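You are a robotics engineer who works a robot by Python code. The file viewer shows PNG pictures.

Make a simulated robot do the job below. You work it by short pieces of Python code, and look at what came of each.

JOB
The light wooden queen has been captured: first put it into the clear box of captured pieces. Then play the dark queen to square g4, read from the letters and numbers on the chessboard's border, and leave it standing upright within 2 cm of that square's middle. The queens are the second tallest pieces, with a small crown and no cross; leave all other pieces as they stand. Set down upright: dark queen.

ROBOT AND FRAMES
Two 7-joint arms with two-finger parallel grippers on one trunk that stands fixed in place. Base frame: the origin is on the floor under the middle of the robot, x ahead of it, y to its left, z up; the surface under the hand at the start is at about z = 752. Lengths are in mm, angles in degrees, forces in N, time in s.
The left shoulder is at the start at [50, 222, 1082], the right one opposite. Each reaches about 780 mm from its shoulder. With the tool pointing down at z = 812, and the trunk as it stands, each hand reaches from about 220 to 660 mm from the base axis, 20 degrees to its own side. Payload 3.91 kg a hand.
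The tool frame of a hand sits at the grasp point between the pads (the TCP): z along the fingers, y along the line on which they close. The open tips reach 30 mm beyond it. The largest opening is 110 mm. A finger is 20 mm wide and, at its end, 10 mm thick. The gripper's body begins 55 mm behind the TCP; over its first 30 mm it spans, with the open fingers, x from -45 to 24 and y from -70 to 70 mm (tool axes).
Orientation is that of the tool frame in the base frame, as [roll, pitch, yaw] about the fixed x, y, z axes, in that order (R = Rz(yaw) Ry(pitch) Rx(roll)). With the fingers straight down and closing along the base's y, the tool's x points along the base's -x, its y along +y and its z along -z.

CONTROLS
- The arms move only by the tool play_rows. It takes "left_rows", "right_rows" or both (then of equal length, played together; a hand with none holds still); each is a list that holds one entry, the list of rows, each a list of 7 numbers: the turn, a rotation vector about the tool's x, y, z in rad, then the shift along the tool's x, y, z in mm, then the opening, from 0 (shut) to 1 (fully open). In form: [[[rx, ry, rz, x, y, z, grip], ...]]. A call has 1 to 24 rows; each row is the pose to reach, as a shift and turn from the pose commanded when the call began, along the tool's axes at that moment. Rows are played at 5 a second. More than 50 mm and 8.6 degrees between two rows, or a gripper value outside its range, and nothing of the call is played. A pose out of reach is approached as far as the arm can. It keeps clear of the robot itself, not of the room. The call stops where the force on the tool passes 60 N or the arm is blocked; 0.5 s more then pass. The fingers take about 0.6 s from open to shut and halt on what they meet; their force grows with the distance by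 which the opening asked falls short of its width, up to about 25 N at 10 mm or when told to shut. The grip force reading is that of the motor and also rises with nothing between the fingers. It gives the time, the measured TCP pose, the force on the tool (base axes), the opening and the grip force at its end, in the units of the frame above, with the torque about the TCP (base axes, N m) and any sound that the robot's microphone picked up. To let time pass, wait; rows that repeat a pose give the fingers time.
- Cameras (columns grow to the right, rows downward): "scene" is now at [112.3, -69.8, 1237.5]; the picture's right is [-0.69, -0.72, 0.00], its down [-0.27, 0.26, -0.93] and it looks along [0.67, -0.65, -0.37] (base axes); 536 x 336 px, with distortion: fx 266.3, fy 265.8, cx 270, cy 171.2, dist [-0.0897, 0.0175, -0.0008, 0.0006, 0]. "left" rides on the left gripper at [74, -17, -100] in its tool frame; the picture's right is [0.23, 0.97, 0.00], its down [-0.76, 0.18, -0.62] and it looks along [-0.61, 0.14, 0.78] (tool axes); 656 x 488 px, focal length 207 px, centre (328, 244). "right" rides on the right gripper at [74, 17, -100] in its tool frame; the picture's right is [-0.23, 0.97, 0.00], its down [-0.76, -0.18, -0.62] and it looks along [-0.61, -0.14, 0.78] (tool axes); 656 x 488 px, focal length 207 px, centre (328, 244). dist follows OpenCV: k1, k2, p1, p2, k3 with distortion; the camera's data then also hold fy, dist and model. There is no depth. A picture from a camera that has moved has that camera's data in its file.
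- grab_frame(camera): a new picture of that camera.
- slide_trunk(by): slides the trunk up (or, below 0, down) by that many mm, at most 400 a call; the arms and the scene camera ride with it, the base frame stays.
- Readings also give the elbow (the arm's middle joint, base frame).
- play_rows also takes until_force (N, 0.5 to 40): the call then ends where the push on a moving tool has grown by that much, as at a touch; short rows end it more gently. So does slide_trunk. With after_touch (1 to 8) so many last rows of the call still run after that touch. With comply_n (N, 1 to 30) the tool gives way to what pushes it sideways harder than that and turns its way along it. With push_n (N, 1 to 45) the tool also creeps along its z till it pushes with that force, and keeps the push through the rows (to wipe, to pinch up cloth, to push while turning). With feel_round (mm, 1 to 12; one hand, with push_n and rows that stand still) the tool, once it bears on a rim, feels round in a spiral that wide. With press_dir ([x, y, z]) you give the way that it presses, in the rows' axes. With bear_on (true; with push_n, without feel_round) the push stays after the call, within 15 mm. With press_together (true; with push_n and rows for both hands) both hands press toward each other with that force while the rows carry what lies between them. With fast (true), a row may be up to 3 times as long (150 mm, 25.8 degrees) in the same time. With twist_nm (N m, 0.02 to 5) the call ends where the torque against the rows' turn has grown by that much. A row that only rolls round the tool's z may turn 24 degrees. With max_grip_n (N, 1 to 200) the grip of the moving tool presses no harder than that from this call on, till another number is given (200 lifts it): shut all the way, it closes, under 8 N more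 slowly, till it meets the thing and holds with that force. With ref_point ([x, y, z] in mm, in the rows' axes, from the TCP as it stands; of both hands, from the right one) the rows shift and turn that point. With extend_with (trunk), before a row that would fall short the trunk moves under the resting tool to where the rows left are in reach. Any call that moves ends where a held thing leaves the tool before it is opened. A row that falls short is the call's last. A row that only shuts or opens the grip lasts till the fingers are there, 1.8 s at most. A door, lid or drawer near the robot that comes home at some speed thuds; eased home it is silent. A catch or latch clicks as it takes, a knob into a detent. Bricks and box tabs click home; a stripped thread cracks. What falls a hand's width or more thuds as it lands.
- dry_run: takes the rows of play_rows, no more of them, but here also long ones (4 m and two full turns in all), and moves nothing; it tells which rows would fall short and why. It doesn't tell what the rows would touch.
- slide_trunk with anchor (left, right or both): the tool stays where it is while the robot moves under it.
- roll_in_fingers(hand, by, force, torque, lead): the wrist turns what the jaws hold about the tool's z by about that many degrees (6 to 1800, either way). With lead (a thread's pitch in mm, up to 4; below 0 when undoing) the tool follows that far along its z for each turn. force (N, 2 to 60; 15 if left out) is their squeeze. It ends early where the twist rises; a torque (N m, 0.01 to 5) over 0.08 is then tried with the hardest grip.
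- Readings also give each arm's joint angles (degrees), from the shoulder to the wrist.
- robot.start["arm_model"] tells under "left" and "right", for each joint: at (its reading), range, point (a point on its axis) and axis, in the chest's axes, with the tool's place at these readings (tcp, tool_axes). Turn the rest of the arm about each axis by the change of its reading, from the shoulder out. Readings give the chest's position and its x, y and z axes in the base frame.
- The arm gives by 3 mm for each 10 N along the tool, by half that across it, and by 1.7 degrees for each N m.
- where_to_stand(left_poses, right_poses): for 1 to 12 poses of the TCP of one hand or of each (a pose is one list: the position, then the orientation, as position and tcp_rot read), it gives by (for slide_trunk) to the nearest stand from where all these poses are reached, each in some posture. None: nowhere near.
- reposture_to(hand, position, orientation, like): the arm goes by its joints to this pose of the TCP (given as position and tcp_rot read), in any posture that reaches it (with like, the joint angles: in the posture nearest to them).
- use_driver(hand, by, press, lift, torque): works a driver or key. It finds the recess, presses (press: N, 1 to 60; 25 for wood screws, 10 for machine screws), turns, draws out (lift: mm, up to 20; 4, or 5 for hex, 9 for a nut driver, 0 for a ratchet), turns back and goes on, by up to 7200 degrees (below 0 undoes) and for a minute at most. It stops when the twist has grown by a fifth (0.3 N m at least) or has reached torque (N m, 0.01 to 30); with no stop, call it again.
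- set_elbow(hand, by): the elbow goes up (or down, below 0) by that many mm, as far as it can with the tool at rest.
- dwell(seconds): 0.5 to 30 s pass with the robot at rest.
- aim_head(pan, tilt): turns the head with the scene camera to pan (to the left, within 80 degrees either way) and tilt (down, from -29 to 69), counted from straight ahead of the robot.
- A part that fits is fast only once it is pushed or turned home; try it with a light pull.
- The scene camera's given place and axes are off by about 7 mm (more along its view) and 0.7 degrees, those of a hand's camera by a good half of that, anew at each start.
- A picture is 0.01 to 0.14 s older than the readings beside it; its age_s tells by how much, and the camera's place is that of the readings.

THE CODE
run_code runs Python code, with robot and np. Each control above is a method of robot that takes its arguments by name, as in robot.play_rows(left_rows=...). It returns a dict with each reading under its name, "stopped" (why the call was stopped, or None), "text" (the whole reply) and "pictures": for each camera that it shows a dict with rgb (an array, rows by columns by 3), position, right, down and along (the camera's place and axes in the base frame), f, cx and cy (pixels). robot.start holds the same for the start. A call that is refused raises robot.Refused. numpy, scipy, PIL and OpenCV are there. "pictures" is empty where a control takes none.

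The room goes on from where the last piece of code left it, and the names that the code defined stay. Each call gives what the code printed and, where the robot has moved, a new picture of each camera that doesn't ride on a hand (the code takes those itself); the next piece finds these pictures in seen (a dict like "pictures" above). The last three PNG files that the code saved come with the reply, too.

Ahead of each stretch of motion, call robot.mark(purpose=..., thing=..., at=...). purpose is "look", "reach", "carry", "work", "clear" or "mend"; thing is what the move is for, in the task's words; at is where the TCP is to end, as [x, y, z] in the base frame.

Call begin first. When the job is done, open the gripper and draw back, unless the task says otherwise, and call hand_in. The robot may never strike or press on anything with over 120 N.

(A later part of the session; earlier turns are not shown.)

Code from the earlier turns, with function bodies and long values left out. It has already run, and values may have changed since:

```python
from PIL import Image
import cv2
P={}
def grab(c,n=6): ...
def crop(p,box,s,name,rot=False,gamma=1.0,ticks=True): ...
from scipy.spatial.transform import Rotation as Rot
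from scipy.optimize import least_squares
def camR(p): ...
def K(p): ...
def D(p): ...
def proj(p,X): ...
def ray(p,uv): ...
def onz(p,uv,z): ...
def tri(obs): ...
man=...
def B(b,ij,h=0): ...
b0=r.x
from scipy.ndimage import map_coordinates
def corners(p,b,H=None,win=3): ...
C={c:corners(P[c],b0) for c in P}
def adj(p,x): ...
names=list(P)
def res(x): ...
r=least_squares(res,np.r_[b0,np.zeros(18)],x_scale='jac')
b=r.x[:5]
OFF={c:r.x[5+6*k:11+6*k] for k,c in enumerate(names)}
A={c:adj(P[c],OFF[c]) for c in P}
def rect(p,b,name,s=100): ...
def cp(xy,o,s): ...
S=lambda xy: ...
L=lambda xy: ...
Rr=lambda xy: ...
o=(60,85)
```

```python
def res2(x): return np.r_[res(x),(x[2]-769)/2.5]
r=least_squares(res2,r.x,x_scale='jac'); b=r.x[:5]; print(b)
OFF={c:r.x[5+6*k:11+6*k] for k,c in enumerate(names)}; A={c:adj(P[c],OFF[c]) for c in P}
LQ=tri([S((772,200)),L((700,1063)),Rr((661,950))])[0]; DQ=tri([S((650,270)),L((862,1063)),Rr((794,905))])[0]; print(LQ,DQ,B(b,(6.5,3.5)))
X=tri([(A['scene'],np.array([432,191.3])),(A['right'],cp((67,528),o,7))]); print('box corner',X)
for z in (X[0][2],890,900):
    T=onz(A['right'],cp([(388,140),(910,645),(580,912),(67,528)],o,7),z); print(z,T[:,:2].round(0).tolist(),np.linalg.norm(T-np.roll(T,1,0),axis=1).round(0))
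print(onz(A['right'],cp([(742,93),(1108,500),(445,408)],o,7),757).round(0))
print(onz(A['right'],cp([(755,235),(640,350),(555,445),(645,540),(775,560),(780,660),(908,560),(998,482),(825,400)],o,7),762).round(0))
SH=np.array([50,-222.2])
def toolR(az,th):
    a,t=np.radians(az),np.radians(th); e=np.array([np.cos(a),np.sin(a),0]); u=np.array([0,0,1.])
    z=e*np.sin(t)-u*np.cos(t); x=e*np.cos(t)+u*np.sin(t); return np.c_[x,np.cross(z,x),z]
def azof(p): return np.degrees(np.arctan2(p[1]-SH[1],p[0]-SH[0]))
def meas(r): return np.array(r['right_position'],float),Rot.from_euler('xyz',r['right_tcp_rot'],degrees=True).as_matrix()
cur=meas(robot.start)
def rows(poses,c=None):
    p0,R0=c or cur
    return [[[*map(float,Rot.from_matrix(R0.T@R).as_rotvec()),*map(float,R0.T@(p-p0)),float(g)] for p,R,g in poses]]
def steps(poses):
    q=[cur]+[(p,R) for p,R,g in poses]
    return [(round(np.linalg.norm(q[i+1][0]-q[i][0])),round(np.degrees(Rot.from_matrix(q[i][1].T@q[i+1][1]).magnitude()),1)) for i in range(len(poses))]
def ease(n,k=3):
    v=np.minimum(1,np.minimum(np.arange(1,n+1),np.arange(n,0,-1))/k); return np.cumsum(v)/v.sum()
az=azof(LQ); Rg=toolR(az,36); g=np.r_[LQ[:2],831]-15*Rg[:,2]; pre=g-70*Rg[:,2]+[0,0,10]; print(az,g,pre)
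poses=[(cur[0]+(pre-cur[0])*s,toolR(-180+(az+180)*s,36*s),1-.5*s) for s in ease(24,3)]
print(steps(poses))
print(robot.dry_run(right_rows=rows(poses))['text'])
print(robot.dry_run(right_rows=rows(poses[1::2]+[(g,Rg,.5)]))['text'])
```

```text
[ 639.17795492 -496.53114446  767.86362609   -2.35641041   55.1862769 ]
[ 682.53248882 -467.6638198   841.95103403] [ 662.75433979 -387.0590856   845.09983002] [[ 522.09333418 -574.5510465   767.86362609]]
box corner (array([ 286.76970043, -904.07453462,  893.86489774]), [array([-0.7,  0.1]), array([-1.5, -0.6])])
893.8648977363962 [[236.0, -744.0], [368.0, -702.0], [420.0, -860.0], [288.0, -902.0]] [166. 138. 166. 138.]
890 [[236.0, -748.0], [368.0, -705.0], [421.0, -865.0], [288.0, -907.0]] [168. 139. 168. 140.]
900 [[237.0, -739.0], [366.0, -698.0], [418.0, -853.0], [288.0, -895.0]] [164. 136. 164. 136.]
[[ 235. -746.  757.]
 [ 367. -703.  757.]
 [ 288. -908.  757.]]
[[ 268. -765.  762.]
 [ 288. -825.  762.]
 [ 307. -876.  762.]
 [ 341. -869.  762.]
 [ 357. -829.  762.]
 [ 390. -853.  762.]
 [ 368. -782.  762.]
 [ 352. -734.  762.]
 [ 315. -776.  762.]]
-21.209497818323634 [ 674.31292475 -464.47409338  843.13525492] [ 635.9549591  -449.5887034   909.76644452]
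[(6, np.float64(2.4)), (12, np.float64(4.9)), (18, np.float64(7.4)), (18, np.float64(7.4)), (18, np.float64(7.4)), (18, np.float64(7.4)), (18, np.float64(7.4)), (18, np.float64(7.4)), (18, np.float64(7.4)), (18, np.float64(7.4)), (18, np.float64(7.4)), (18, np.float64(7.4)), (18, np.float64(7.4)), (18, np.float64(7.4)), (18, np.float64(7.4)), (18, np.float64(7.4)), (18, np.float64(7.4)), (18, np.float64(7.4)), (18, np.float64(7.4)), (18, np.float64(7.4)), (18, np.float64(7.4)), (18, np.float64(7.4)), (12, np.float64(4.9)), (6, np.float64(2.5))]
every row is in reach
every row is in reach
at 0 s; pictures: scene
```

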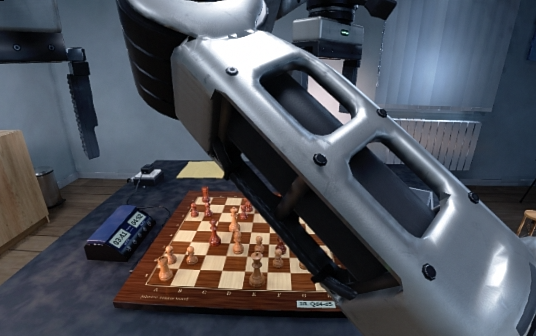

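```python
def tocam_tool(p,r):
    p0,R0=meas(r); q=dict(p); q['position']=R0.T@(p['position']-p0)
    for k in('right','down','along'): q[k]=R0.T@p[k]
    return q
ct=tocam_tool(A['right'],robot.start); print(ct['position'])
print('rail front',onz(ct,np.array([(345,600),(930,520)])/2,-55).round(1))
d=ray(ct,np.array([(345,600),(930,520),(288,708),(1003,630),(145,935),(1200,910)])/2); print((ct['position']+d*((24-ct['position'][0])/d[:,0])[:,None]).round(1))
print('tips',onz(ct,np.array([(497,442),(519,478),(799,377),(801,424)])/2,30).round(1))
BO=np.array([236,-744.]); BU=np.array([.952,.305]); BV=np.array([.308,-.951])
for th in(30,32,34):
    Rg=toolR(az,th); g=np.r_[LQ[:2],831]-17*Rg[:,2]; pre=g-60*Rg[:,2]+[0,0,15]
    poses=[(cur[0]+(pre-cur[0])*s,toolR(-180+(az+180)*s,th*s),1-.5*s) for s in ease(12,1)]
    Rb=toolR(-72,th-8); q=np.r_[BO+69*BU+92*BV,825]-17*Rb[:,2]
    poses+=[(g,Rg,.5),(g+[0,0,110],Rg,.5),(q+[0,0,170],Rb,.5),(q,Rb,.5)]
    print(th,robot.dry_run(right_rows=rows(poses))['text'])
```

```text
[  76.25457155   18.15709002 -102.47049308]
rail front [[ 26.3 -53.3 -55. ]
 [ 22.9  50.1 -55. ]]
[[ 24.  -56.7 -52.8]
 [ 24.   49.5 -56. ]
 [ 24.  -53.  -73.5]
 [ 24.   48.4 -74.8]
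 [ 24.  -51.8 -97.6]
 [ 24.   47.9 -98.2]]
tips [[  8.1 -59.   30. ]
 [ -9.6 -58.2  30. ]
 [  8.4  52.4  30. ]
 [-10.3  52.8  30. ]]
30 every row is in reach
32 every row is in reach
34 every row is in reach
at 0 s; pictures: scene
```

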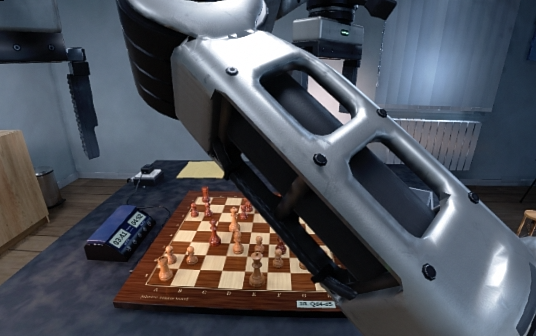

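```python
LOG=[]
def play(poses,**kw):
    global cur,last
    r=robot.play_rows(right_rows=rows(poses),**kw); last=r
    m=meas(r)
    print('stopped',r['stopped'],'| t',r['t'],'pos',m[0],'err',(m[0]-poses[-1][0]).round(1),np.degrees(Rot.from_matrix(poses[-1][1].T@m[1]).as_rotvec()).round(2),'F',r['right_force'],'w',r['right_grip_width'],r['right_gripper_force'],'q',r['right_joint angles'],'elb',r['right_elbow'])
    cur=m if r['stopped'] else (poses[-1][0].copy(),poses[-1][1].copy())
    return r
th=30
Rg=toolR(az,th); g=np.r_[LQ[:2],831]-17*Rg[:,2]; pre=g-55*Rg[:,2]+[0,0,10]
poses=[(cur[0]+(pre-cur[0])*np.array([1-(1-s)**1.3,1-(1-s)**1.3,s]),toolR(-180+(az+180)*s,th*s),1-.55*s) for s in ease(22,3)]
print(steps(poses)); t=robot.dry_run(right_rows=rows(poses))['text']; print(t)
if t.startswith('every'):
    robot.mark(purpose='reach',thing='light wooden queen',at=g.tolist())
    r1=play(poses); print(r1['text'])
    H1=grab('right'); S1=grab('scene')
    crop(H1,(0,0,656,488),2,'h.png',gamma=.8); crop(S1,(0,0,536,336),3,'s.png',gamma=.8)
```

```text
[(8, np.float64(2.6)), (16, np.float64(5.4)), (24, np.float64(8.1)), (23, np.float64(8.1)), (23, np.float64(8.1)), (23, np.float64(8.1)), (23, np.float64(8.1)), (22, np.float64(8.1)), (22, np.float64(8.1)), (22, np.float64(8.1)), (21, np.float64(8.1)), (21, np.float64(8.1)), (21, np.float64(8.1)), (20, np.float64(8.1)), (20, np.float64(8.1)), (19, np.float64(8.1)), (19, np.float64(8.1)), (18, np.float64(8.1)), (18, np.float64(8.1)), (17, np.float64(8.1)), (11, np.float64(5.4)), (5, np.float64(2.7))]
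every row is in reach
stopped None | t 4.9 pos [ 650.9 -454.6  904.2] err [1.9 0.  0.8] [ 0.2   0.1  -0.18] F [-0.5, 0.0, 0.1] w 50.0 0.1 q [104.2, 2.0, 127.5, 49.9, 67.3, 45.0, -27.8] elb [339.4, -250.0, 1142.9]
t: 4.9
left_position: [401.6, -52.0, 1187.5]
left_tcp_rot: [-180.0, -0.1, -179.9]
left_force: [-0.5, 0.0, 0.0]
left_ft_torque: [-0.01, 0.02, 0.04]
left_grip_width: 110.3
left_gripper_force: 0.0
left_joint angles: [123.2, -3.5, -77.4, 57.2, -65.3, 114.9, -109.9]
left_elbow: [293.5, 184.3, 1245.7]
right_position: [650.9, -454.6, 904.2]
right_tcp_rot: [-179.9, -30.1, -21.0]
right_force: [-0.5, 0.0, 0.1]
right_ft_torque: [-0.01, 0.02, -0.04]
right_grip_width: 50.0
right_gripper_force: 0.1
right_joint angles: [104.2, 2.0, 127.5, 49.9, 67.3, 45.0, -27.8]
right_elbow: [339.4, -250.0, 1142.9]
right joints allow a turn about the tool's z of: [200.0, -150.0]
trunk travel left (down, up): [-324.0, 158.0]
chest position: [-0.2, -0.5, 1081.2]
chest axes: [[1.0, 0.0, 0.0], [0.0, 1.0, -0.0001], [0.0, 0.0001, 1.0]]
head pan, tilt: [-44.0, 21.8]
at 5 s; pictures: scene, h.png, s.png
```

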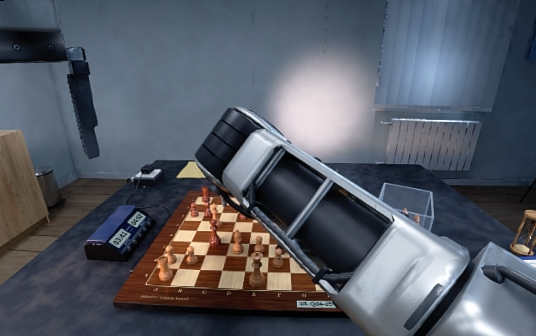

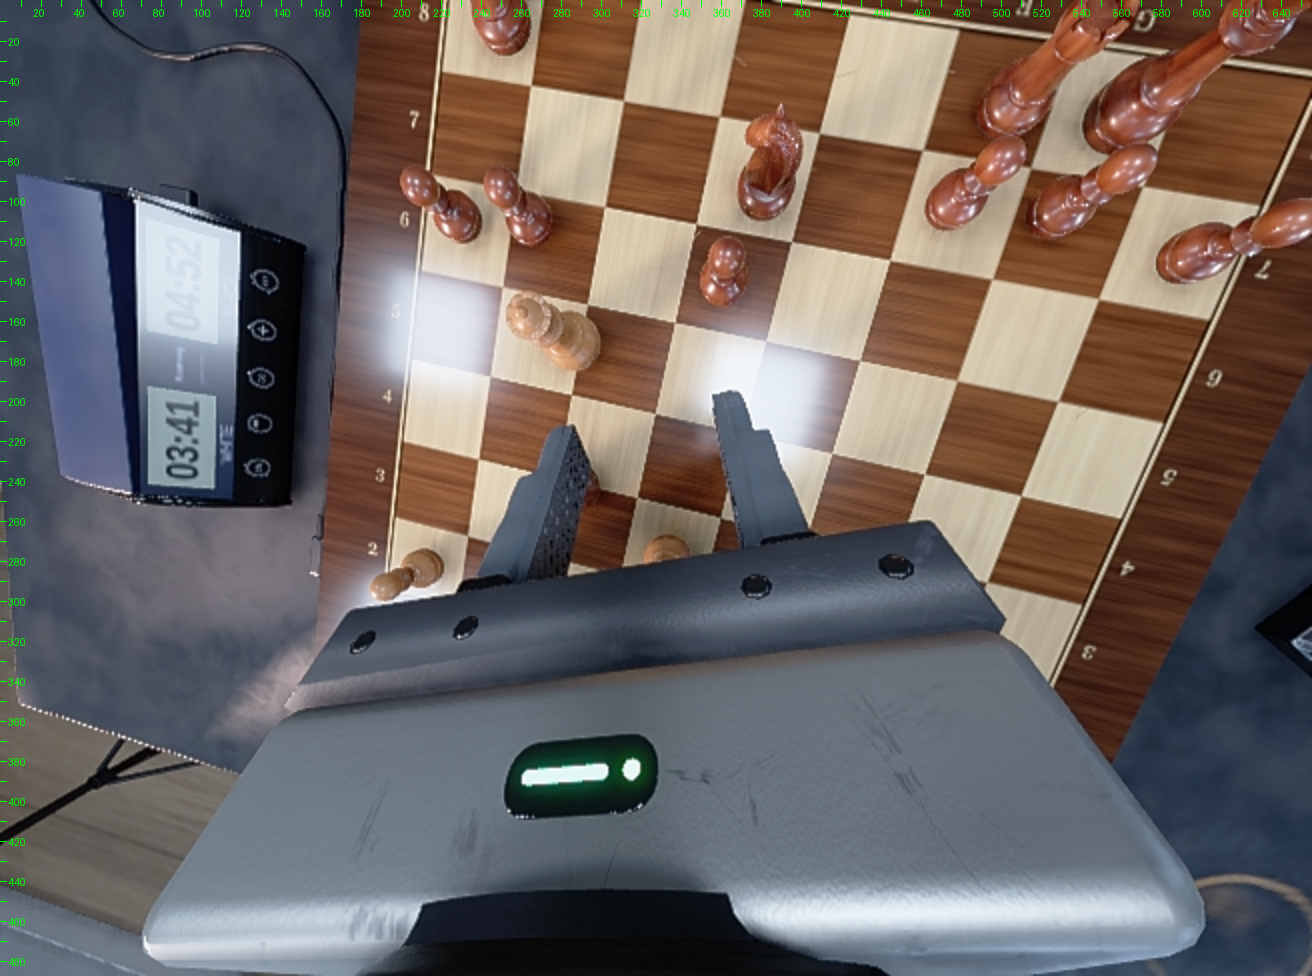

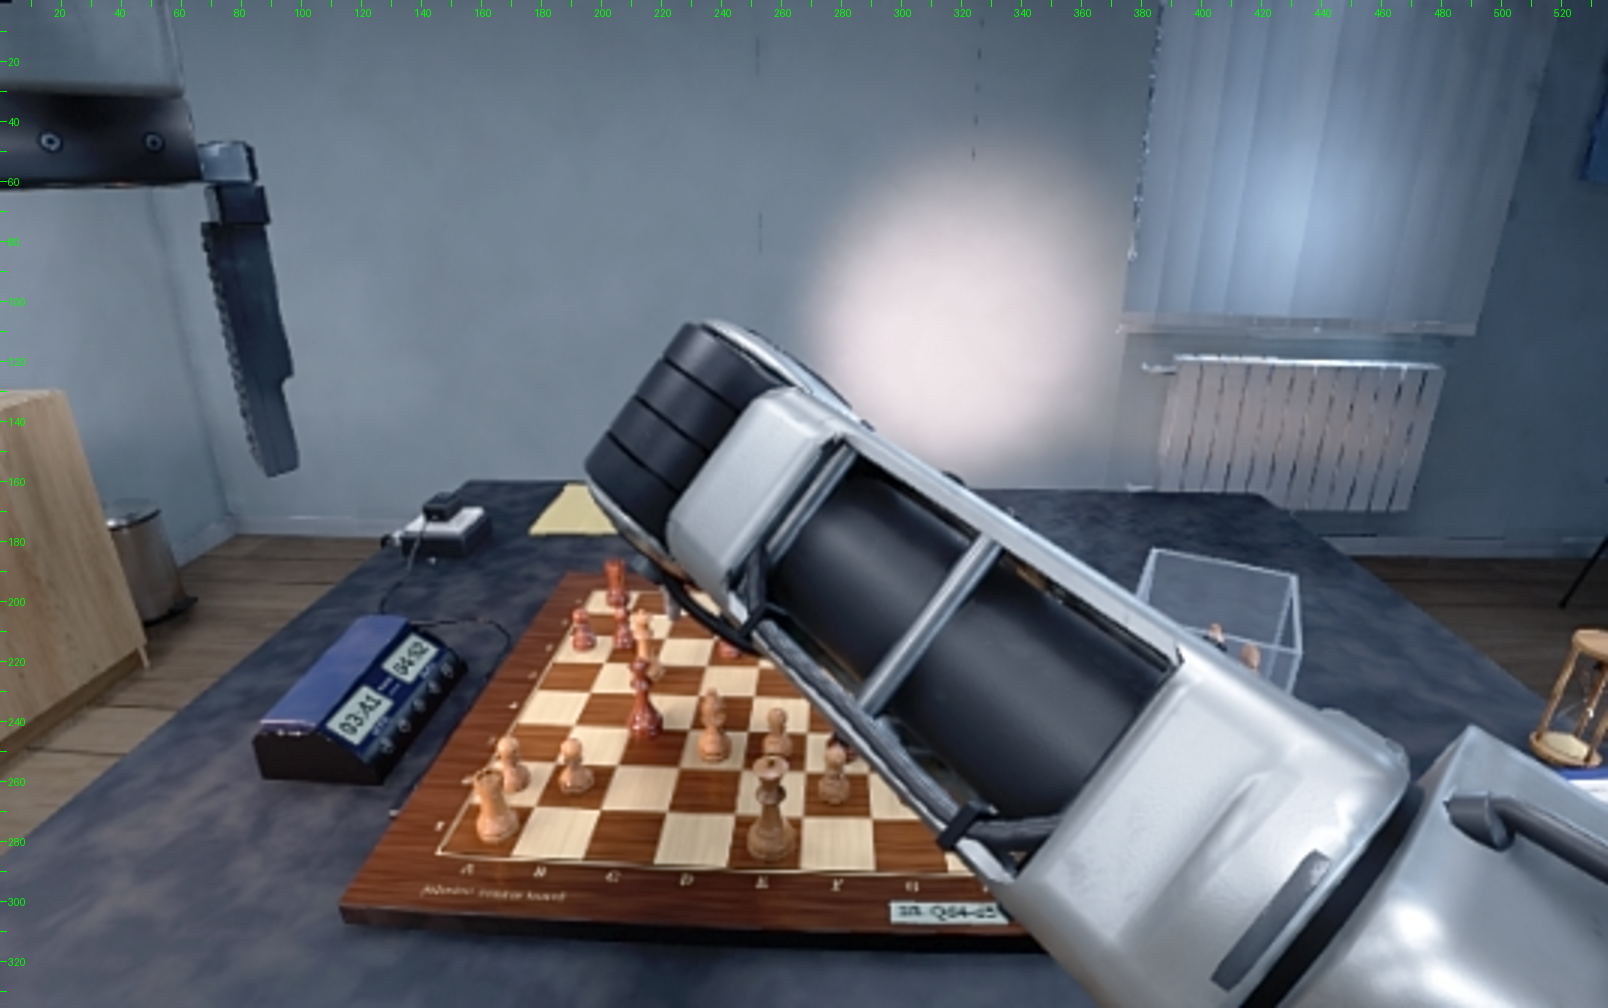

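```python
H1b=grab('right'); print('change',np.abs(H1b['rgb'][140:190,245:305].astype(float)-H1['rgb'][140:190,245:305]).mean())
VIEWS=[(c,P[c],C[c]) for c in names]+[('right',H1,corners(adj(H1,OFF['right']),b,win=4)),('scene',S1,corners(adj(S1,OFF['scene']),b))]
print([len(v[2]) for v in VIEWS])
crop(H1b,(235,130,400,270),8,'h.png',gamma=.8)
crop(P['right'],(225,170,425,270),7,'h0.png',gamma=.7)
crop(S1,(185,190,255,255),14,'s.png',gamma=.8)
```

```text
change 4.592333333333333
[11, 23, 22, 14, 12]
at 5 s; pictures: h.png, h0.png, s.png
```

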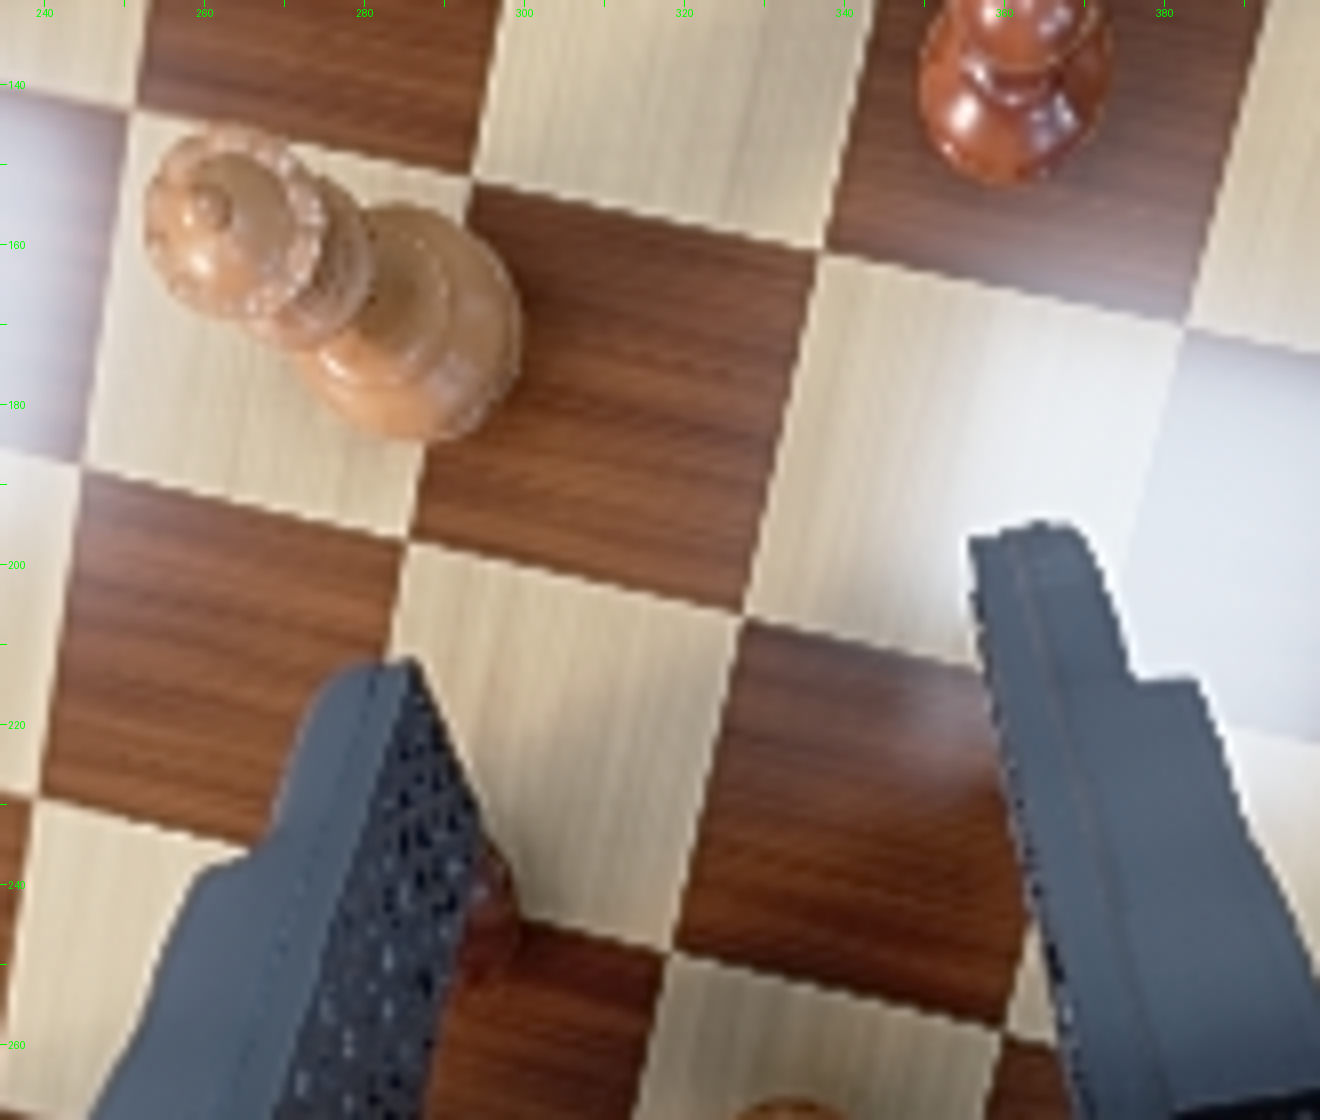

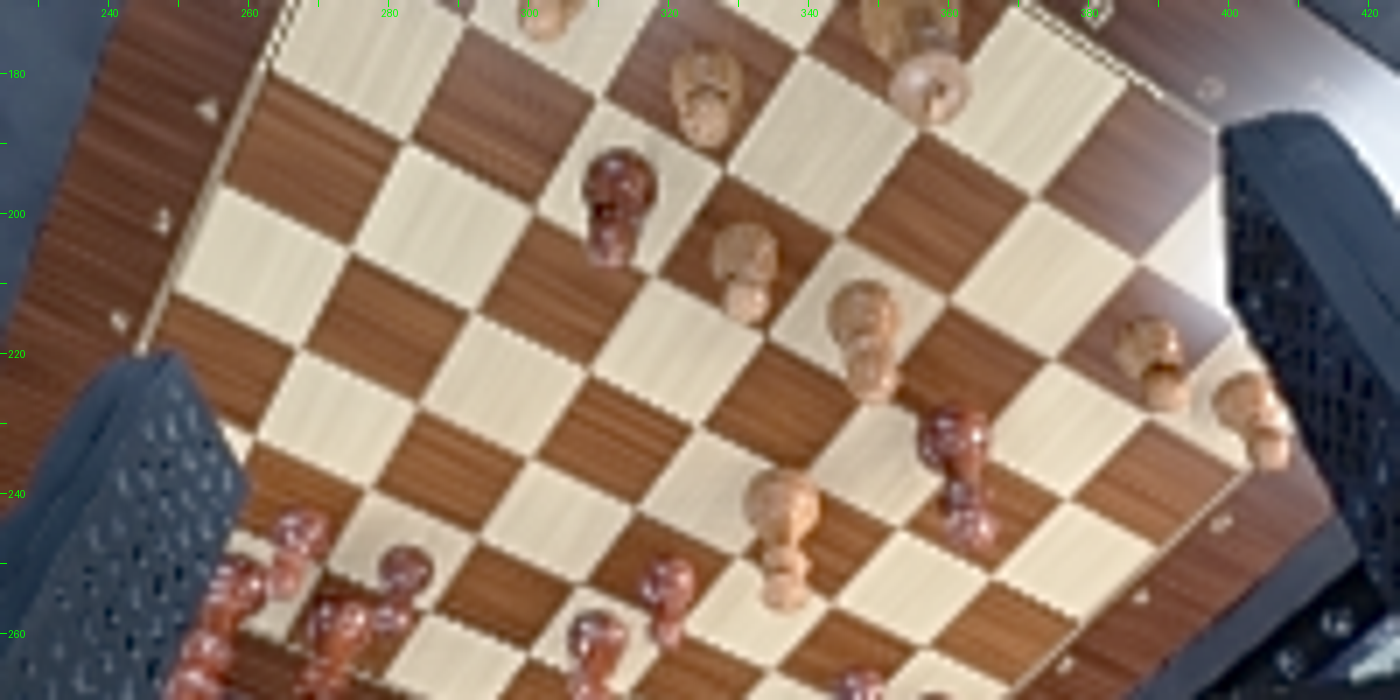

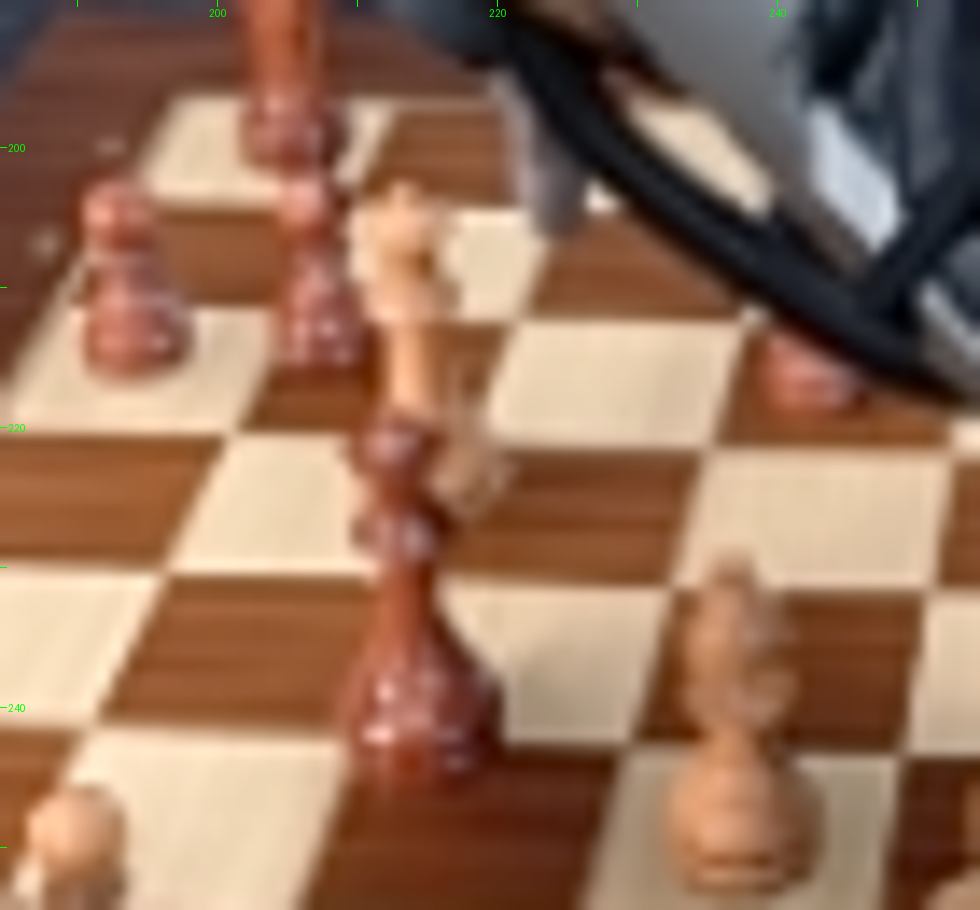

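```python
FT=[(cp((412,660),(235,130),8),1,-25),(cp((970,538),(235,130),8),1,25),(cp((484,835),(235,130),8),-1,-25),
    (cp((170,352),(225,170),7),1,-55),(cp((247,485),(225,170),7),-1,-55),(cp((1220,130),(225,170),7),1,55),(cp((1232,300),(225,170),7),-1,55)]
CT0=tocam_tool(P['right'],robot.start); CT1=tocam_tool(H1,r1); print(CT0['position'],CT1['position'],CT0['along'],CT1['along'])
rr=robot.grab_frame(camera='right'); print({k:v for k,v in rr.items() if k not in('pictures','text')})
CTn=dict(CT1); CTn['position']=np.array([74,17,-100.])
def fit(x0):
    def f(x):
        o=[]; off={c:x[5+6*k:11+6*k] for k,c in enumerate(names)}
        for c,p,cs in VIEWS: o.append(((proj(adj(p,off[c]),B(x[:5],list(cs)))-np.array(list(cs.values())))/.5).ravel())
        for c in names:
            k=1 if c=='scene' else .55; o+=[off[c][:3]/(4.5*k),off[c][3:]/np.radians(.45*k)]
        o.append(((proj(adj(CT1,off['right']),[(s*x[23],y,x[24]) for _,s,y in FT])-np.array([u for u,_,_ in FT]))/1.2).ravel())
        o.append([(x[24]-30)/1.,(x[2]-769)/4])
        return np.concatenate(o)
    return least_squares(f,x0,x_scale='jac',loss='soft_l1')
rf=fit(np.r_[r.x,9,30]); b=rf.x[:5]; OFF={c:rf.x[5+6*k:11+6*k] for k,c in enumerate(names)}
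print(b,rf.x[23:],np.sqrt(np.mean(rf.fun**2)),rf.fun[-18:].round(1))
for c in OFF: print(c,OFF[c][:3].round(1),np.degrees(OFF[c][3:]).round(2))
A={c:adj(P[c],OFF[c]) for c in P}; h1=adj(H1b,OFF['right']); s1=adj(S1,OFF['scene'])
hc=lambda xy:cp(xy,(235,130),8); sc=lambda xy:cp(xy,(185,190),14)
print('finial',tri([(h1,hc((211,206))),(s1,sc((400,195)))]))
print('crown',tri([(h1,hc((236,224))),(s1,sc((402,235)))]))
print('collar',tri([(h1,hc((292,262))),(s1,sc((408,305)))]))
def circ(Pn):
    M=np.c_[2*Pn[:,:2],np.ones(len(Pn))]; s=np.linalg.lstsq(M,(Pn[:,:2]**2).sum(1),rcond=None)[0]; return s[:2].round(1),np.sqrt(s[2]+s[:2]@s[:2]).round(1)
print('base',circ(onz(h1,hc([(400,203),(470,222),(512,275),(522,330),(497,400),(440,438),(370,433),(320,395)]),b[2]+5)))
for h in(66,68,70,72,74): print('crown',h,circ(onz(h1,hc([(146,215),(170,155),(235,127),(300,160),(326,225),(300,295),(240,320),(175,295)]),b[2]+h)))
for h in(48,50,52,54,56): print('collar',h,circ(onz(h1,hc([(320,176),(358,210),(374,265),(355,325),(300,351),(255,332)]),b[2]+h)))
```

```text
[  74.77039002   16.68030873 -100.35883656] [  71.02254979   17.21731194 -102.18738469] [-0.60645176 -0.14002742  0.78269356] [-0.60799961 -0.13940785  0.78158942]
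{'stopped': None, 'taken': ''}
[ 641.61849949 -498.65118842  763.48537721   -2.35594784   55.712461  ] [ 9.36307768 28.62604315] 0.5126612556751134 [-1.   0.6  0.5 -0.4 -0.  -0.   0.1 -1.5 -0.5 -0.1 -0.4  0.3  1.7 -0.8
  0.6 -1.  -1.4 -1.4]
scene [1.6 2.7 5.9] [-0.02 -0.36 -0.7 ]
left [ 1.6  1.1 -1.2] [-0.08 -0.16 -0.14]
right [ 2.9 -5.6 -2.7] [-0.7  -0.26  0.14]
finial (array([ 740.54659925, -435.87235886,  844.56056751]), [array([-0.6, -0.2]), array([0.1, 0.1])])
crown (array([ 741.09954349, -435.32440434,  834.94520922]), [array([0., 0.]), array([-0., -0.])])
collar (array([ 740.51610943, -434.91221172,  817.94844946]), [array([0.1, 0. ]), array([-0., -0.])])
base (array([ 742. , -434.6]), np.float64(17.9))
crown 66 (array([ 743.4, -433.9]), np.float64(11.1))
crown 68 (array([ 742.6, -434.3]), np.float64(11.0))
crown 70 (array([ 741.7, -434.8]), np.float64(10.9))
crown 72 (array([ 740.9, -435.2]), np.float64(10.8))
crown 74 (array([ 740. , -435.7]), np.float64(10.7))
collar 48 (array([ 742.8, -433.9]), np.float64(10.8))
collar 50 (array([ 742. , -434.3]), np.float64(10.7))
collar 52 (array([ 741.3, -434.7]), np.float64(10.6))
collar 54 (array([ 740.5, -435.2]), np.float64(10.5))
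collar 56 (array([ 739.7, -435.6]), np.float64(10.4))
at 5 s; pictures: none, as the robot has not moved
```

```python
print(H1['position'],H1b['position'],rr['pictures']['right']['position'],cur[0]+cur[1]@[74,17,-100], P['right']['position'])
CT1=dict(CT0); CT1['position']=np.array([74.2,17,-100.2])
for k in('right','down','along'): CT1[k]=(CT0[k]+cur[1].T@H1b[k])/2; print(CT0[k],cur[1].T@H1b[k])
VIEWS[3]=('right',H1b,corners(adj(H1b,OFF['right']),b,win=4)); print(len(VIEWS[3][2]))
rf=fit(rf.x); b=rf.x[:5]; OFF={c:rf.x[5+6*k:11+6*k] for k,c in enumerate(names)}
print(b,rf.x[23:],np.sqrt(np.mean(rf.fun**2)),rf.fun[-18:].round(1))
for c in OFF: print(c,OFF[c][:3].round(1),np.degrees(OFF[c][3:]).round(2))
A={c:adj(P[c],OFF[c]) for c in P}; h1=adj(H1b,OFF['right']); s1=adj(S1,OFF['scene'])
print('finial',tri([(h1,hc((211,206))),(s1,sc((400,195)))]))
print('crown',tri([(h1,hc((236,224))),(s1,sc((402,235)))]))
print('collar',tri([(h1,hc((292,262))),(s1,sc((408,305)))]))
print('base',circ(onz(h1,hc([(400,203),(470,222),(512,275),(522,330),(497,400),(440,438),(370,433),(320,395)]),b[2]+5)))
DQ=tri([S((650,270)),L((862,1063)),Rr((794,905))])[0]; print(DQ)
LQ=tri([(h1,hc((236,224))),(s1,sc((402,235)))])[0]; az2=azof(LQ); print(az2,np.linalg.norm(LQ[:2]-SH))
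for th in(40,42,44,46,48,50):
    Rg=toolR(az2,th); g=np.r_[LQ[:2],b[2]+62]-17*Rg[:,2]; pre=g-45*Rg[:,2]+[0,0,20]
    print(th,np.linalg.norm(g-190*Rg[:,2]-np.r_[SH,1081.3]),robot.dry_run(right_rows=rows([(pre,Rg,.45),(g,Rg,.45),(g+[0,0,100],Rg,.45)]))['text'])
```

```text
[ 654.2 -474.5 1028.2] [ 654.2 -474.5 1028.2] [ 654.2 -474.5 1028.2] [ 655.95250204 -475.58423415 1026.95636945] [ 283.1 -402.8 1292.9]
[-2.25900656e-01  9.74210353e-01 -8.00633627e-04] [-0.22289526  0.97484318  0.00179252]
[-0.7623955  -0.17730451 -0.62238488] [-0.76265232 -0.17327712 -0.62310662]
[-0.60645176 -0.14002742  0.78269356] [-0.60707997 -0.14028028  0.78214798]
13
[ 639.73095427 -498.05743086  765.79183986   -2.35828638   55.34840516] [ 9.63351945 29.90131816] 0.4030765835509529 [-1.5  0.6  0.7 -0.2 -0.3  0.4  0.5 -0.9  0.1  0.   0.2  0.8  1.1 -0.3
  0.   0.  -0.1 -0.8]
scene [1.  2.5 8.6] [-0.02 -0.27 -0.63]
left [ 0.2  0.8 -0.3] [-0.1  -0.23 -0.05]
right [ 4.3 -2.  -2.7] [-0.39 -0.38  0.15]
finial (array([ 737.44490846, -435.71678977,  846.62181619]), [array([-0.8, -0.2]), array([0.2, 0.1])])
crown (array([ 738.04184392, -435.18757255,  837.06321999]), [array([-0.2, -0. ]), array([0., 0.])])
collar (array([ 737.54971894, -434.80413193,  820.15720764]), [array([-0.1, -0. ]), array([0., 0.])])
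base (array([ 739.2, -434.7]), np.float64(17.8))
[ 662.7738764  -387.79215419  844.05483752]
-17.200231285733665 720.2536254955286
40 594.8217061453734 right hand would fall short: row 2, 3 (row 2: the arm is stretched; short by 13.0 mm and 0.0 degrees; another posture of the arm reaches the last pose; with extend_with the robot looks for a place from which the rows are in reach)
42 590.2212677864195 right hand would fall short: row 2 (row 2: the arm is stretched; short by 5.0 mm and 0.0 degrees; another posture of the arm reaches the last pose; with extend_with the robot looks for a place from which the rows are in reach)
44 585.8733161602379 every row is in reach
46 581.7888664816768 every row is in reach
48 577.978531844614 every row is in reach
50 574.4524531388118 every row is in reach
at 5 s; pictures: scene
```

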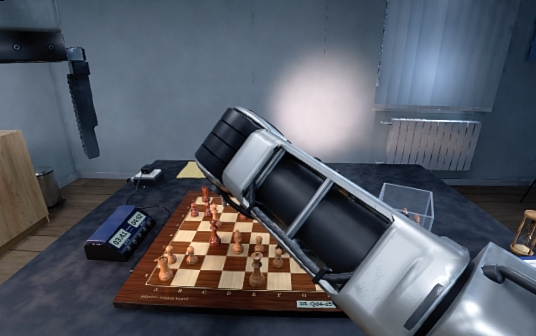

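```python
L1=grab('left'); l1=adj(L1,OFF['left'])
from PIL import ImageDraw
def overlay(p,box,s,name,lines,gamma=.7):
    crop(p,box,s,name,gamma=gamma); im=Image.open(name); d=ImageDraw.Draw(im)
    for X,col in lines:
        uv=(proj(p,X)-box[:2]+.5)*s; d.line([tuple(u) for u in uv],fill=col)
    im.save(name)
m=meas(r1); T=lambda X:m[0]+np.array(X,float)@m[1].T
ln=[(T([(-45,-52,z),(24,-52,z),(24,52,z),(-45,52,z),(-45,-52,z)]),'yellow') for z in(-55,-85)]
overlay(l1,(0,120,230,320),6,'l.png',ln)
crop(P['scene'],(270,0,400,120),9,'s.png',gamma=.6)
crop(S1,(205,170,275,230),14,'s2.png',gamma=.6)
```

```text
at 5 s; pictures: l.png, s.png, s2.png
```

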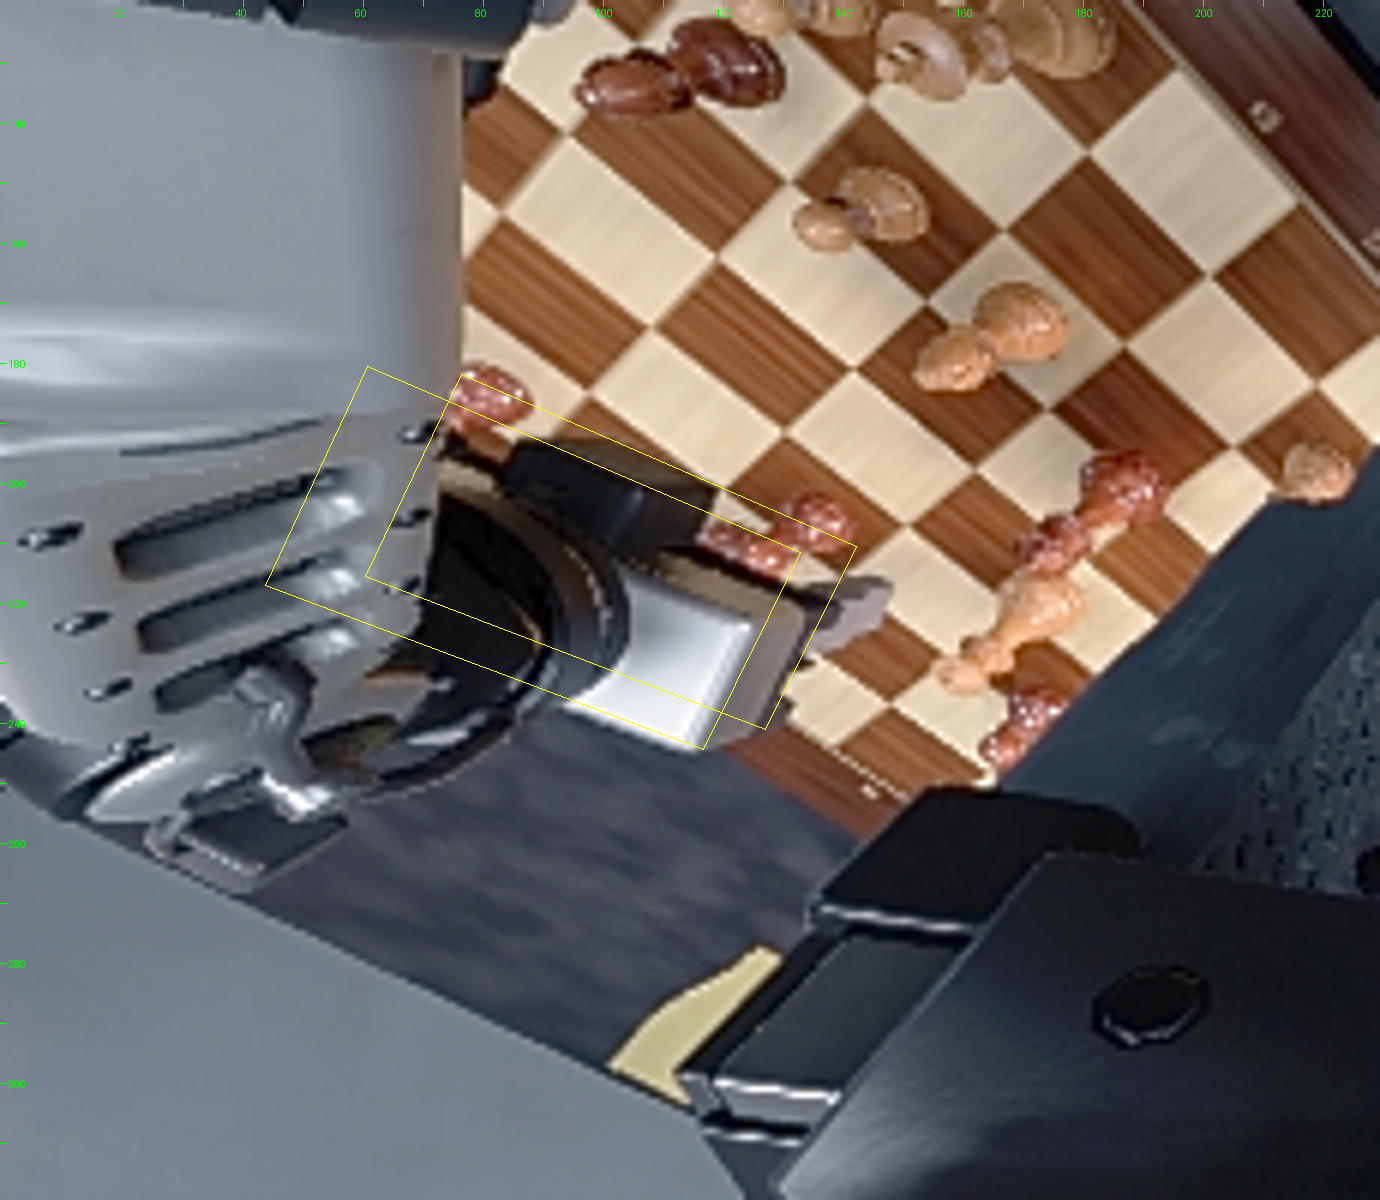

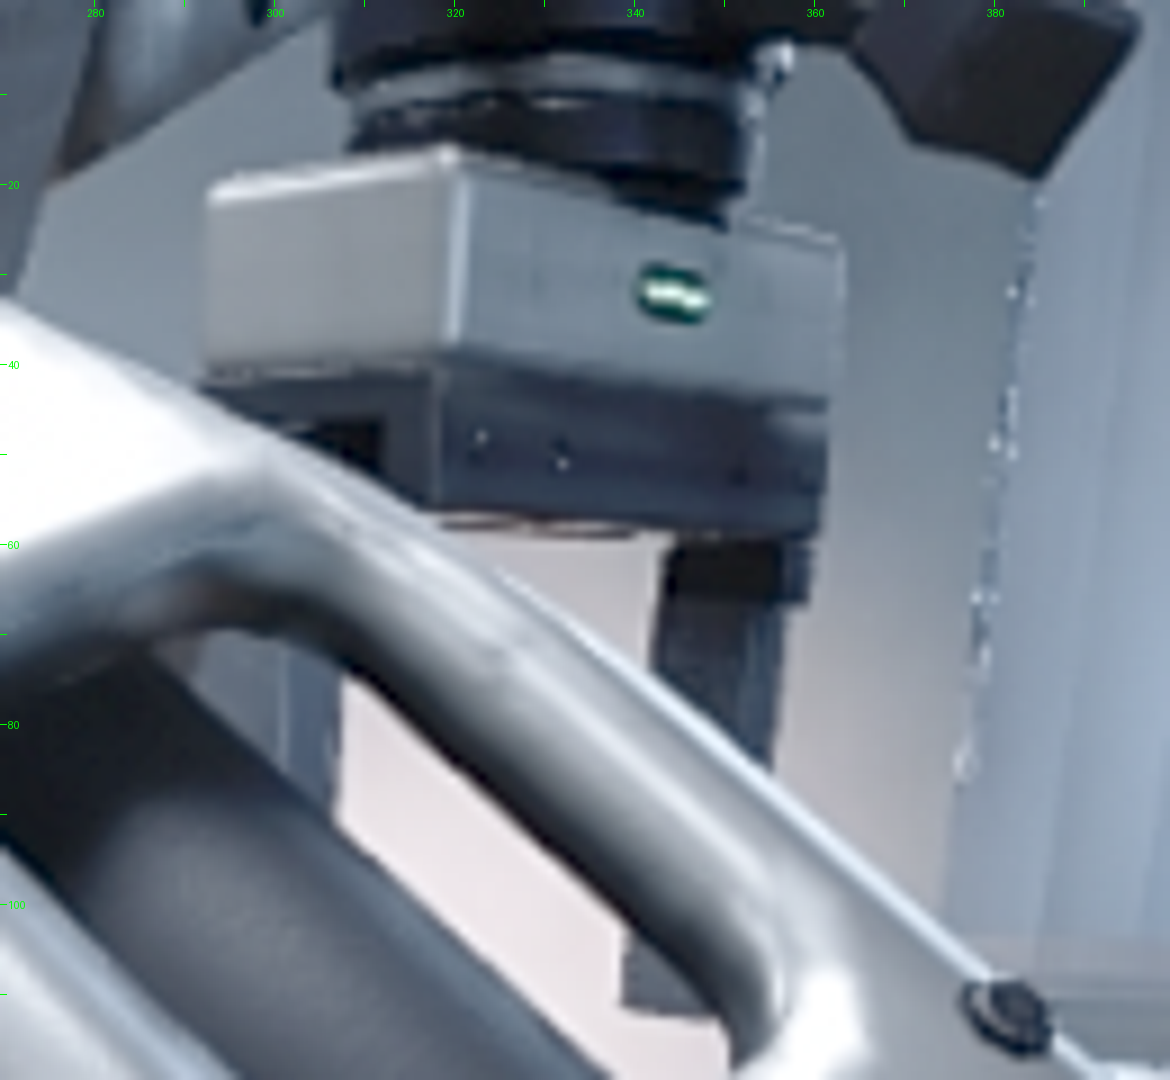

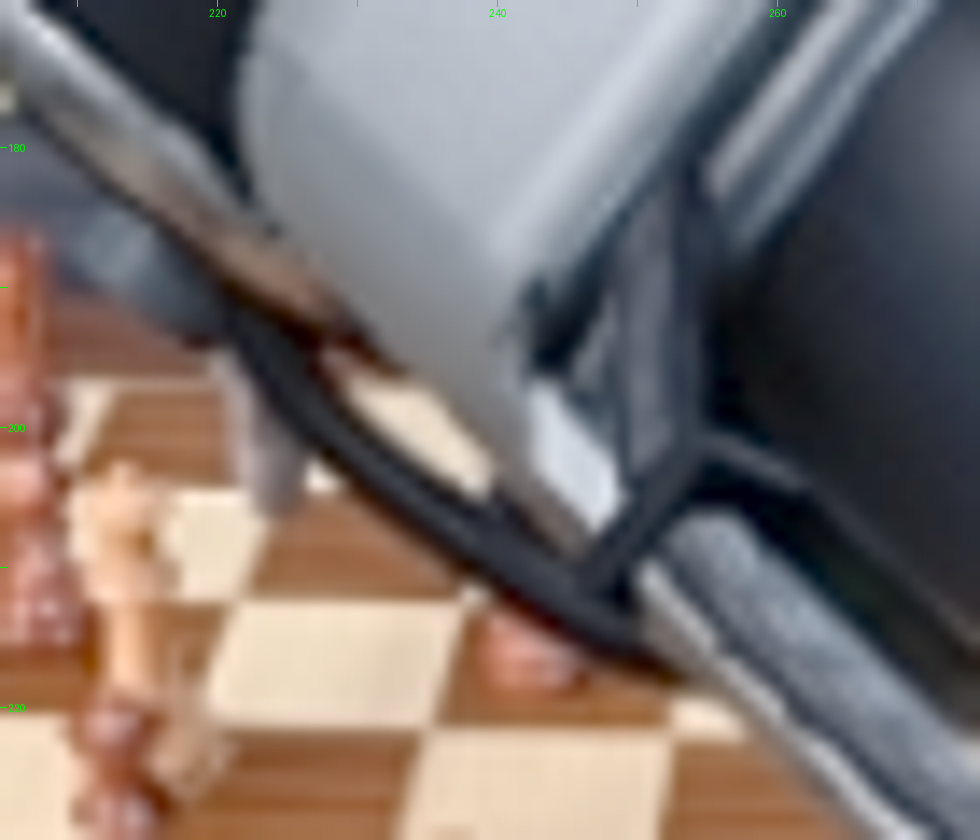

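```python
lt=tocam_tool(l1,r1); d=ray(lt,cp([(714,487),(620,438),(520,445),(640,495),(700,525)],(0,120),6))
print((lt['position']+d*((-45-lt['position'][0])/d[:,0])[:,None]).round(1))
PCS={'DQ':(np.array([664.,-387.5]),84,11),'Bd3':(B(b,(3.53,2.42))[0,:2],72,9),'Pe3':(B(b,(4.53,2.48))[0,:2],52,8),'Pd6':(B(b,(3.4,5.48))[0,:2],52,8),'Pb6':(B(b,(1.22,5.68))[0,:2],52,8),'Pa6':(B(b,(.42,5.62))[0,:2],52,8),
 'Bf3':(B(b,(5.58,2.48))[0,:2],72,9),'K':(B(b,(4.6,.42))[0,:2],98,13),'Pb2':(B(b,(1.5,1.52))[0,:2],52,8),'Pf2':(B(b,(5.45,1.52))[0,:2],52,8),'Pg2':(B(b,(6.65,1.48))[0,:2],52,8),'Ph2':(B(b,(7.5,1.52))[0,:2],52,8),'Nd7':(B(b,(3.6,6.45))[0,:2],65,18)}
def clear(poses,skip=()):
    out={}
    q=[(cur[0],cur[1],poses[0][2])]+list(poses)
    for n,(xy,h,rad) in PCS.items():
        if n in skip: continue
        a=np.linspace(0,6.28,16); pts=np.vstack([[np.r_[xy,b[2]+h]]]+[np.c_[xy[0]+rad*np.cos(a),xy[1]+rad*np.sin(a),np.full(16,b[2]+hh)] for hh in np.arange(h-10,0,-8)])
        best=1e9
        for p,R,g_ in q:
            w=55*g_; t=(pts-p)@R
            for lo,hi in[((-24,-53,-100),(24,53,-55)),((-45,-24,-110),(0,24,-55)),((-10,w,-55),(10,w+15,30)),((-10,-w-15,-55),(10,-w,30)),((-45,-45,-230),(45,45,-100))]:
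                best=min(best,np.linalg.norm(np.maximum(0,np.maximum(np.array(lo)-t,t-np.array(hi))),axis=1).min())
        out[n]=round(best)
    return out
def bez(pts,n,k=2):
    pts=np.array(pts,float); t=np.linspace(0,1,400)[:,None]; q=[np.repeat(p[None],400,0) for p in pts]
    while len(q)>1: q=[(1-t)*q[i]+t*q[i+1] for i in range(len(q)-1)]
    c=q[0]; s=np.r_[0,np.cumsum(np.linalg.norm(np.diff(c,axis=0),axis=1))]; s/=s[-1]; e=ease(n,k)
    return np.array([np.interp(e,s,c[:,i]) for i in range(3)]).T,e
PCS['LQ']=(LQ[:2],83,11)
az0,th0=az,30
for az2,th2 in[(-17,45),(-12,45),(-9,45),(-9,46)]:
    Rg=toolR(az2,th2); g=np.r_[738.2,-435,b[2]+62.5]-18*Rg[:,2]; pre=g-30*Rg[:,2]+[0,0,8]
    pp,e=bez([cur[0],cur[0]+[30,25,0],pre],6)
    poses=[(p,toolR(az0+(az2-az0)*s,th0+(th2-th0)*s),.45) for p,s in zip(pp,e)]
    pp,e=bez([pre,g],5); p2=[(p,Rg,.45) for p in pp]
    print(az2,th2,np.linalg.norm(g-190*Rg[:,2]-np.r_[SH,1081.3]),clear(poses+p2),robot.dry_run(right_rows=rows(poses+p2))['text'])
```

```text
[[-45.  -13.8 -57.6]
 [-45.   15.9 -49.5]
 [-45.   10.5 -95.8]
 [-45.  -17.  -94.9]
 [-45.  -33.9 -98.7]]
-17 45 582.9767931179337 {'DQ': 0, 'Bd3': 48, 'Pe3': 84, 'Pd6': 52, 'Pb6': 62, 'Pa6': 76, 'Bf3': 114, 'K': 116, 'Pb2': 83, 'Pf2': 138, 'Pg2': 186, 'Ph2': 220, 'Nd7': 84, 'LQ': 14} every row is in reach
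-12 45 583.7182623570479 {'DQ': 7, 'Bd3': 49, 'Pe3': 84, 'Pd6': 52, 'Pb6': 62, 'Pa6': 79, 'Bf3': 110, 'K': 117, 'Pb2': 89, 'Pf2': 137, 'Pg2': 181, 'Ph2': 216, 'Nd7': 84, 'LQ': 14} every row is in reach
-9 45 584.8229567078725 {'DQ': 8, 'Bd3': 49, 'Pe3': 85, 'Pd6': 52, 'Pb6': 60, 'Pa6': 81, 'Bf3': 108, 'K': 117, 'Pb2': 90, 'Pf2': 137, 'Pg2': 179, 'Ph2': 213, 'Nd7': 84, 'LQ': 14} every row is in reach
-9 46 582.8375490915523 {'DQ': 7, 'Bd3': 47, 'Pe3': 83, 'Pd6': 52, 'Pb6': 60, 'Pa6': 81, 'Bf3': 106, 'K': 113, 'Pb2': 89, 'Pf2': 134, 'Pg2': 176, 'Ph2': 210, 'Nd7': 84, 'LQ': 14} every row is in reach
at 5 s; pictures: scene
```

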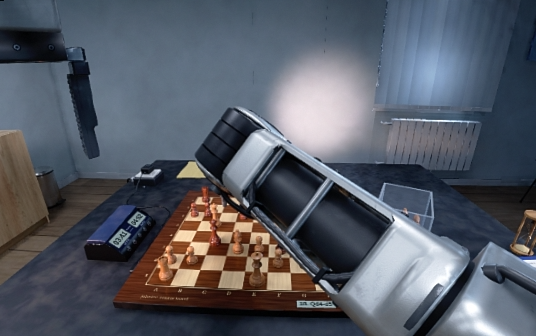

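```python
az2,th2=-10,45
Rg=toolR(az2,th2); g=np.r_[738.2,-435,b[2]+62.5]-18*Rg[:,2]; pre=g-30*Rg[:,2]+[0,0,10]
pp,e=bez([cur[0],cur[0]+[30,25,0],pre],6)
poses=[(p,toolR(az0+(az2-az0)*s,th0+(th2-th0)*s),.45) for p,s in zip(pp,e)]
robot.mark(purpose='reach',thing='light wooden queen',at=g.tolist())
r2=play(poses)
H2=grab('right'); h2=adj(H2,OFF['right']); print(H2['position'],cur[0]+cur[1]@[74,17,-100])
def ring(xy,z,rad): a=np.linspace(0,2*np.pi,30); return np.c_[xy[0]+rad*np.cos(a),xy[1]+rad*np.sin(a),np.full(30,z)]
def qlines(xy,z0): return [(ring(xy,z0+h,rad),'lime') for h,rad in[(4,17.8),(53,10.6),(71,10.8),(80,2)]]
overlay(h2,(220,110,440,300),6,'h.png',qlines([738.2,-435],b[2]),gamma=.8)
L2=grab('left'); crop(L2,(60,150,230,280),7,'l.png',gamma=.7)
```

```text
stopped None | t 6.6 pos [ 703.6 -430.2  872.4] err [-1.2 -1.1  0.2] [ 0.   0.1 -0. ] F [0.4, -0.2, 0.6] w 50.0 0.1 q [94.5, 1.9, 124.7, 43.5, 96.8, 34.8, -52.5] elb [346.9, -249.2, 1094.2]
[ 682.6 -442.8  995.8] [ 683.7170272  -442.65543431  995.26954528]
at 7 s; pictures: scene, h.png, l.png
```

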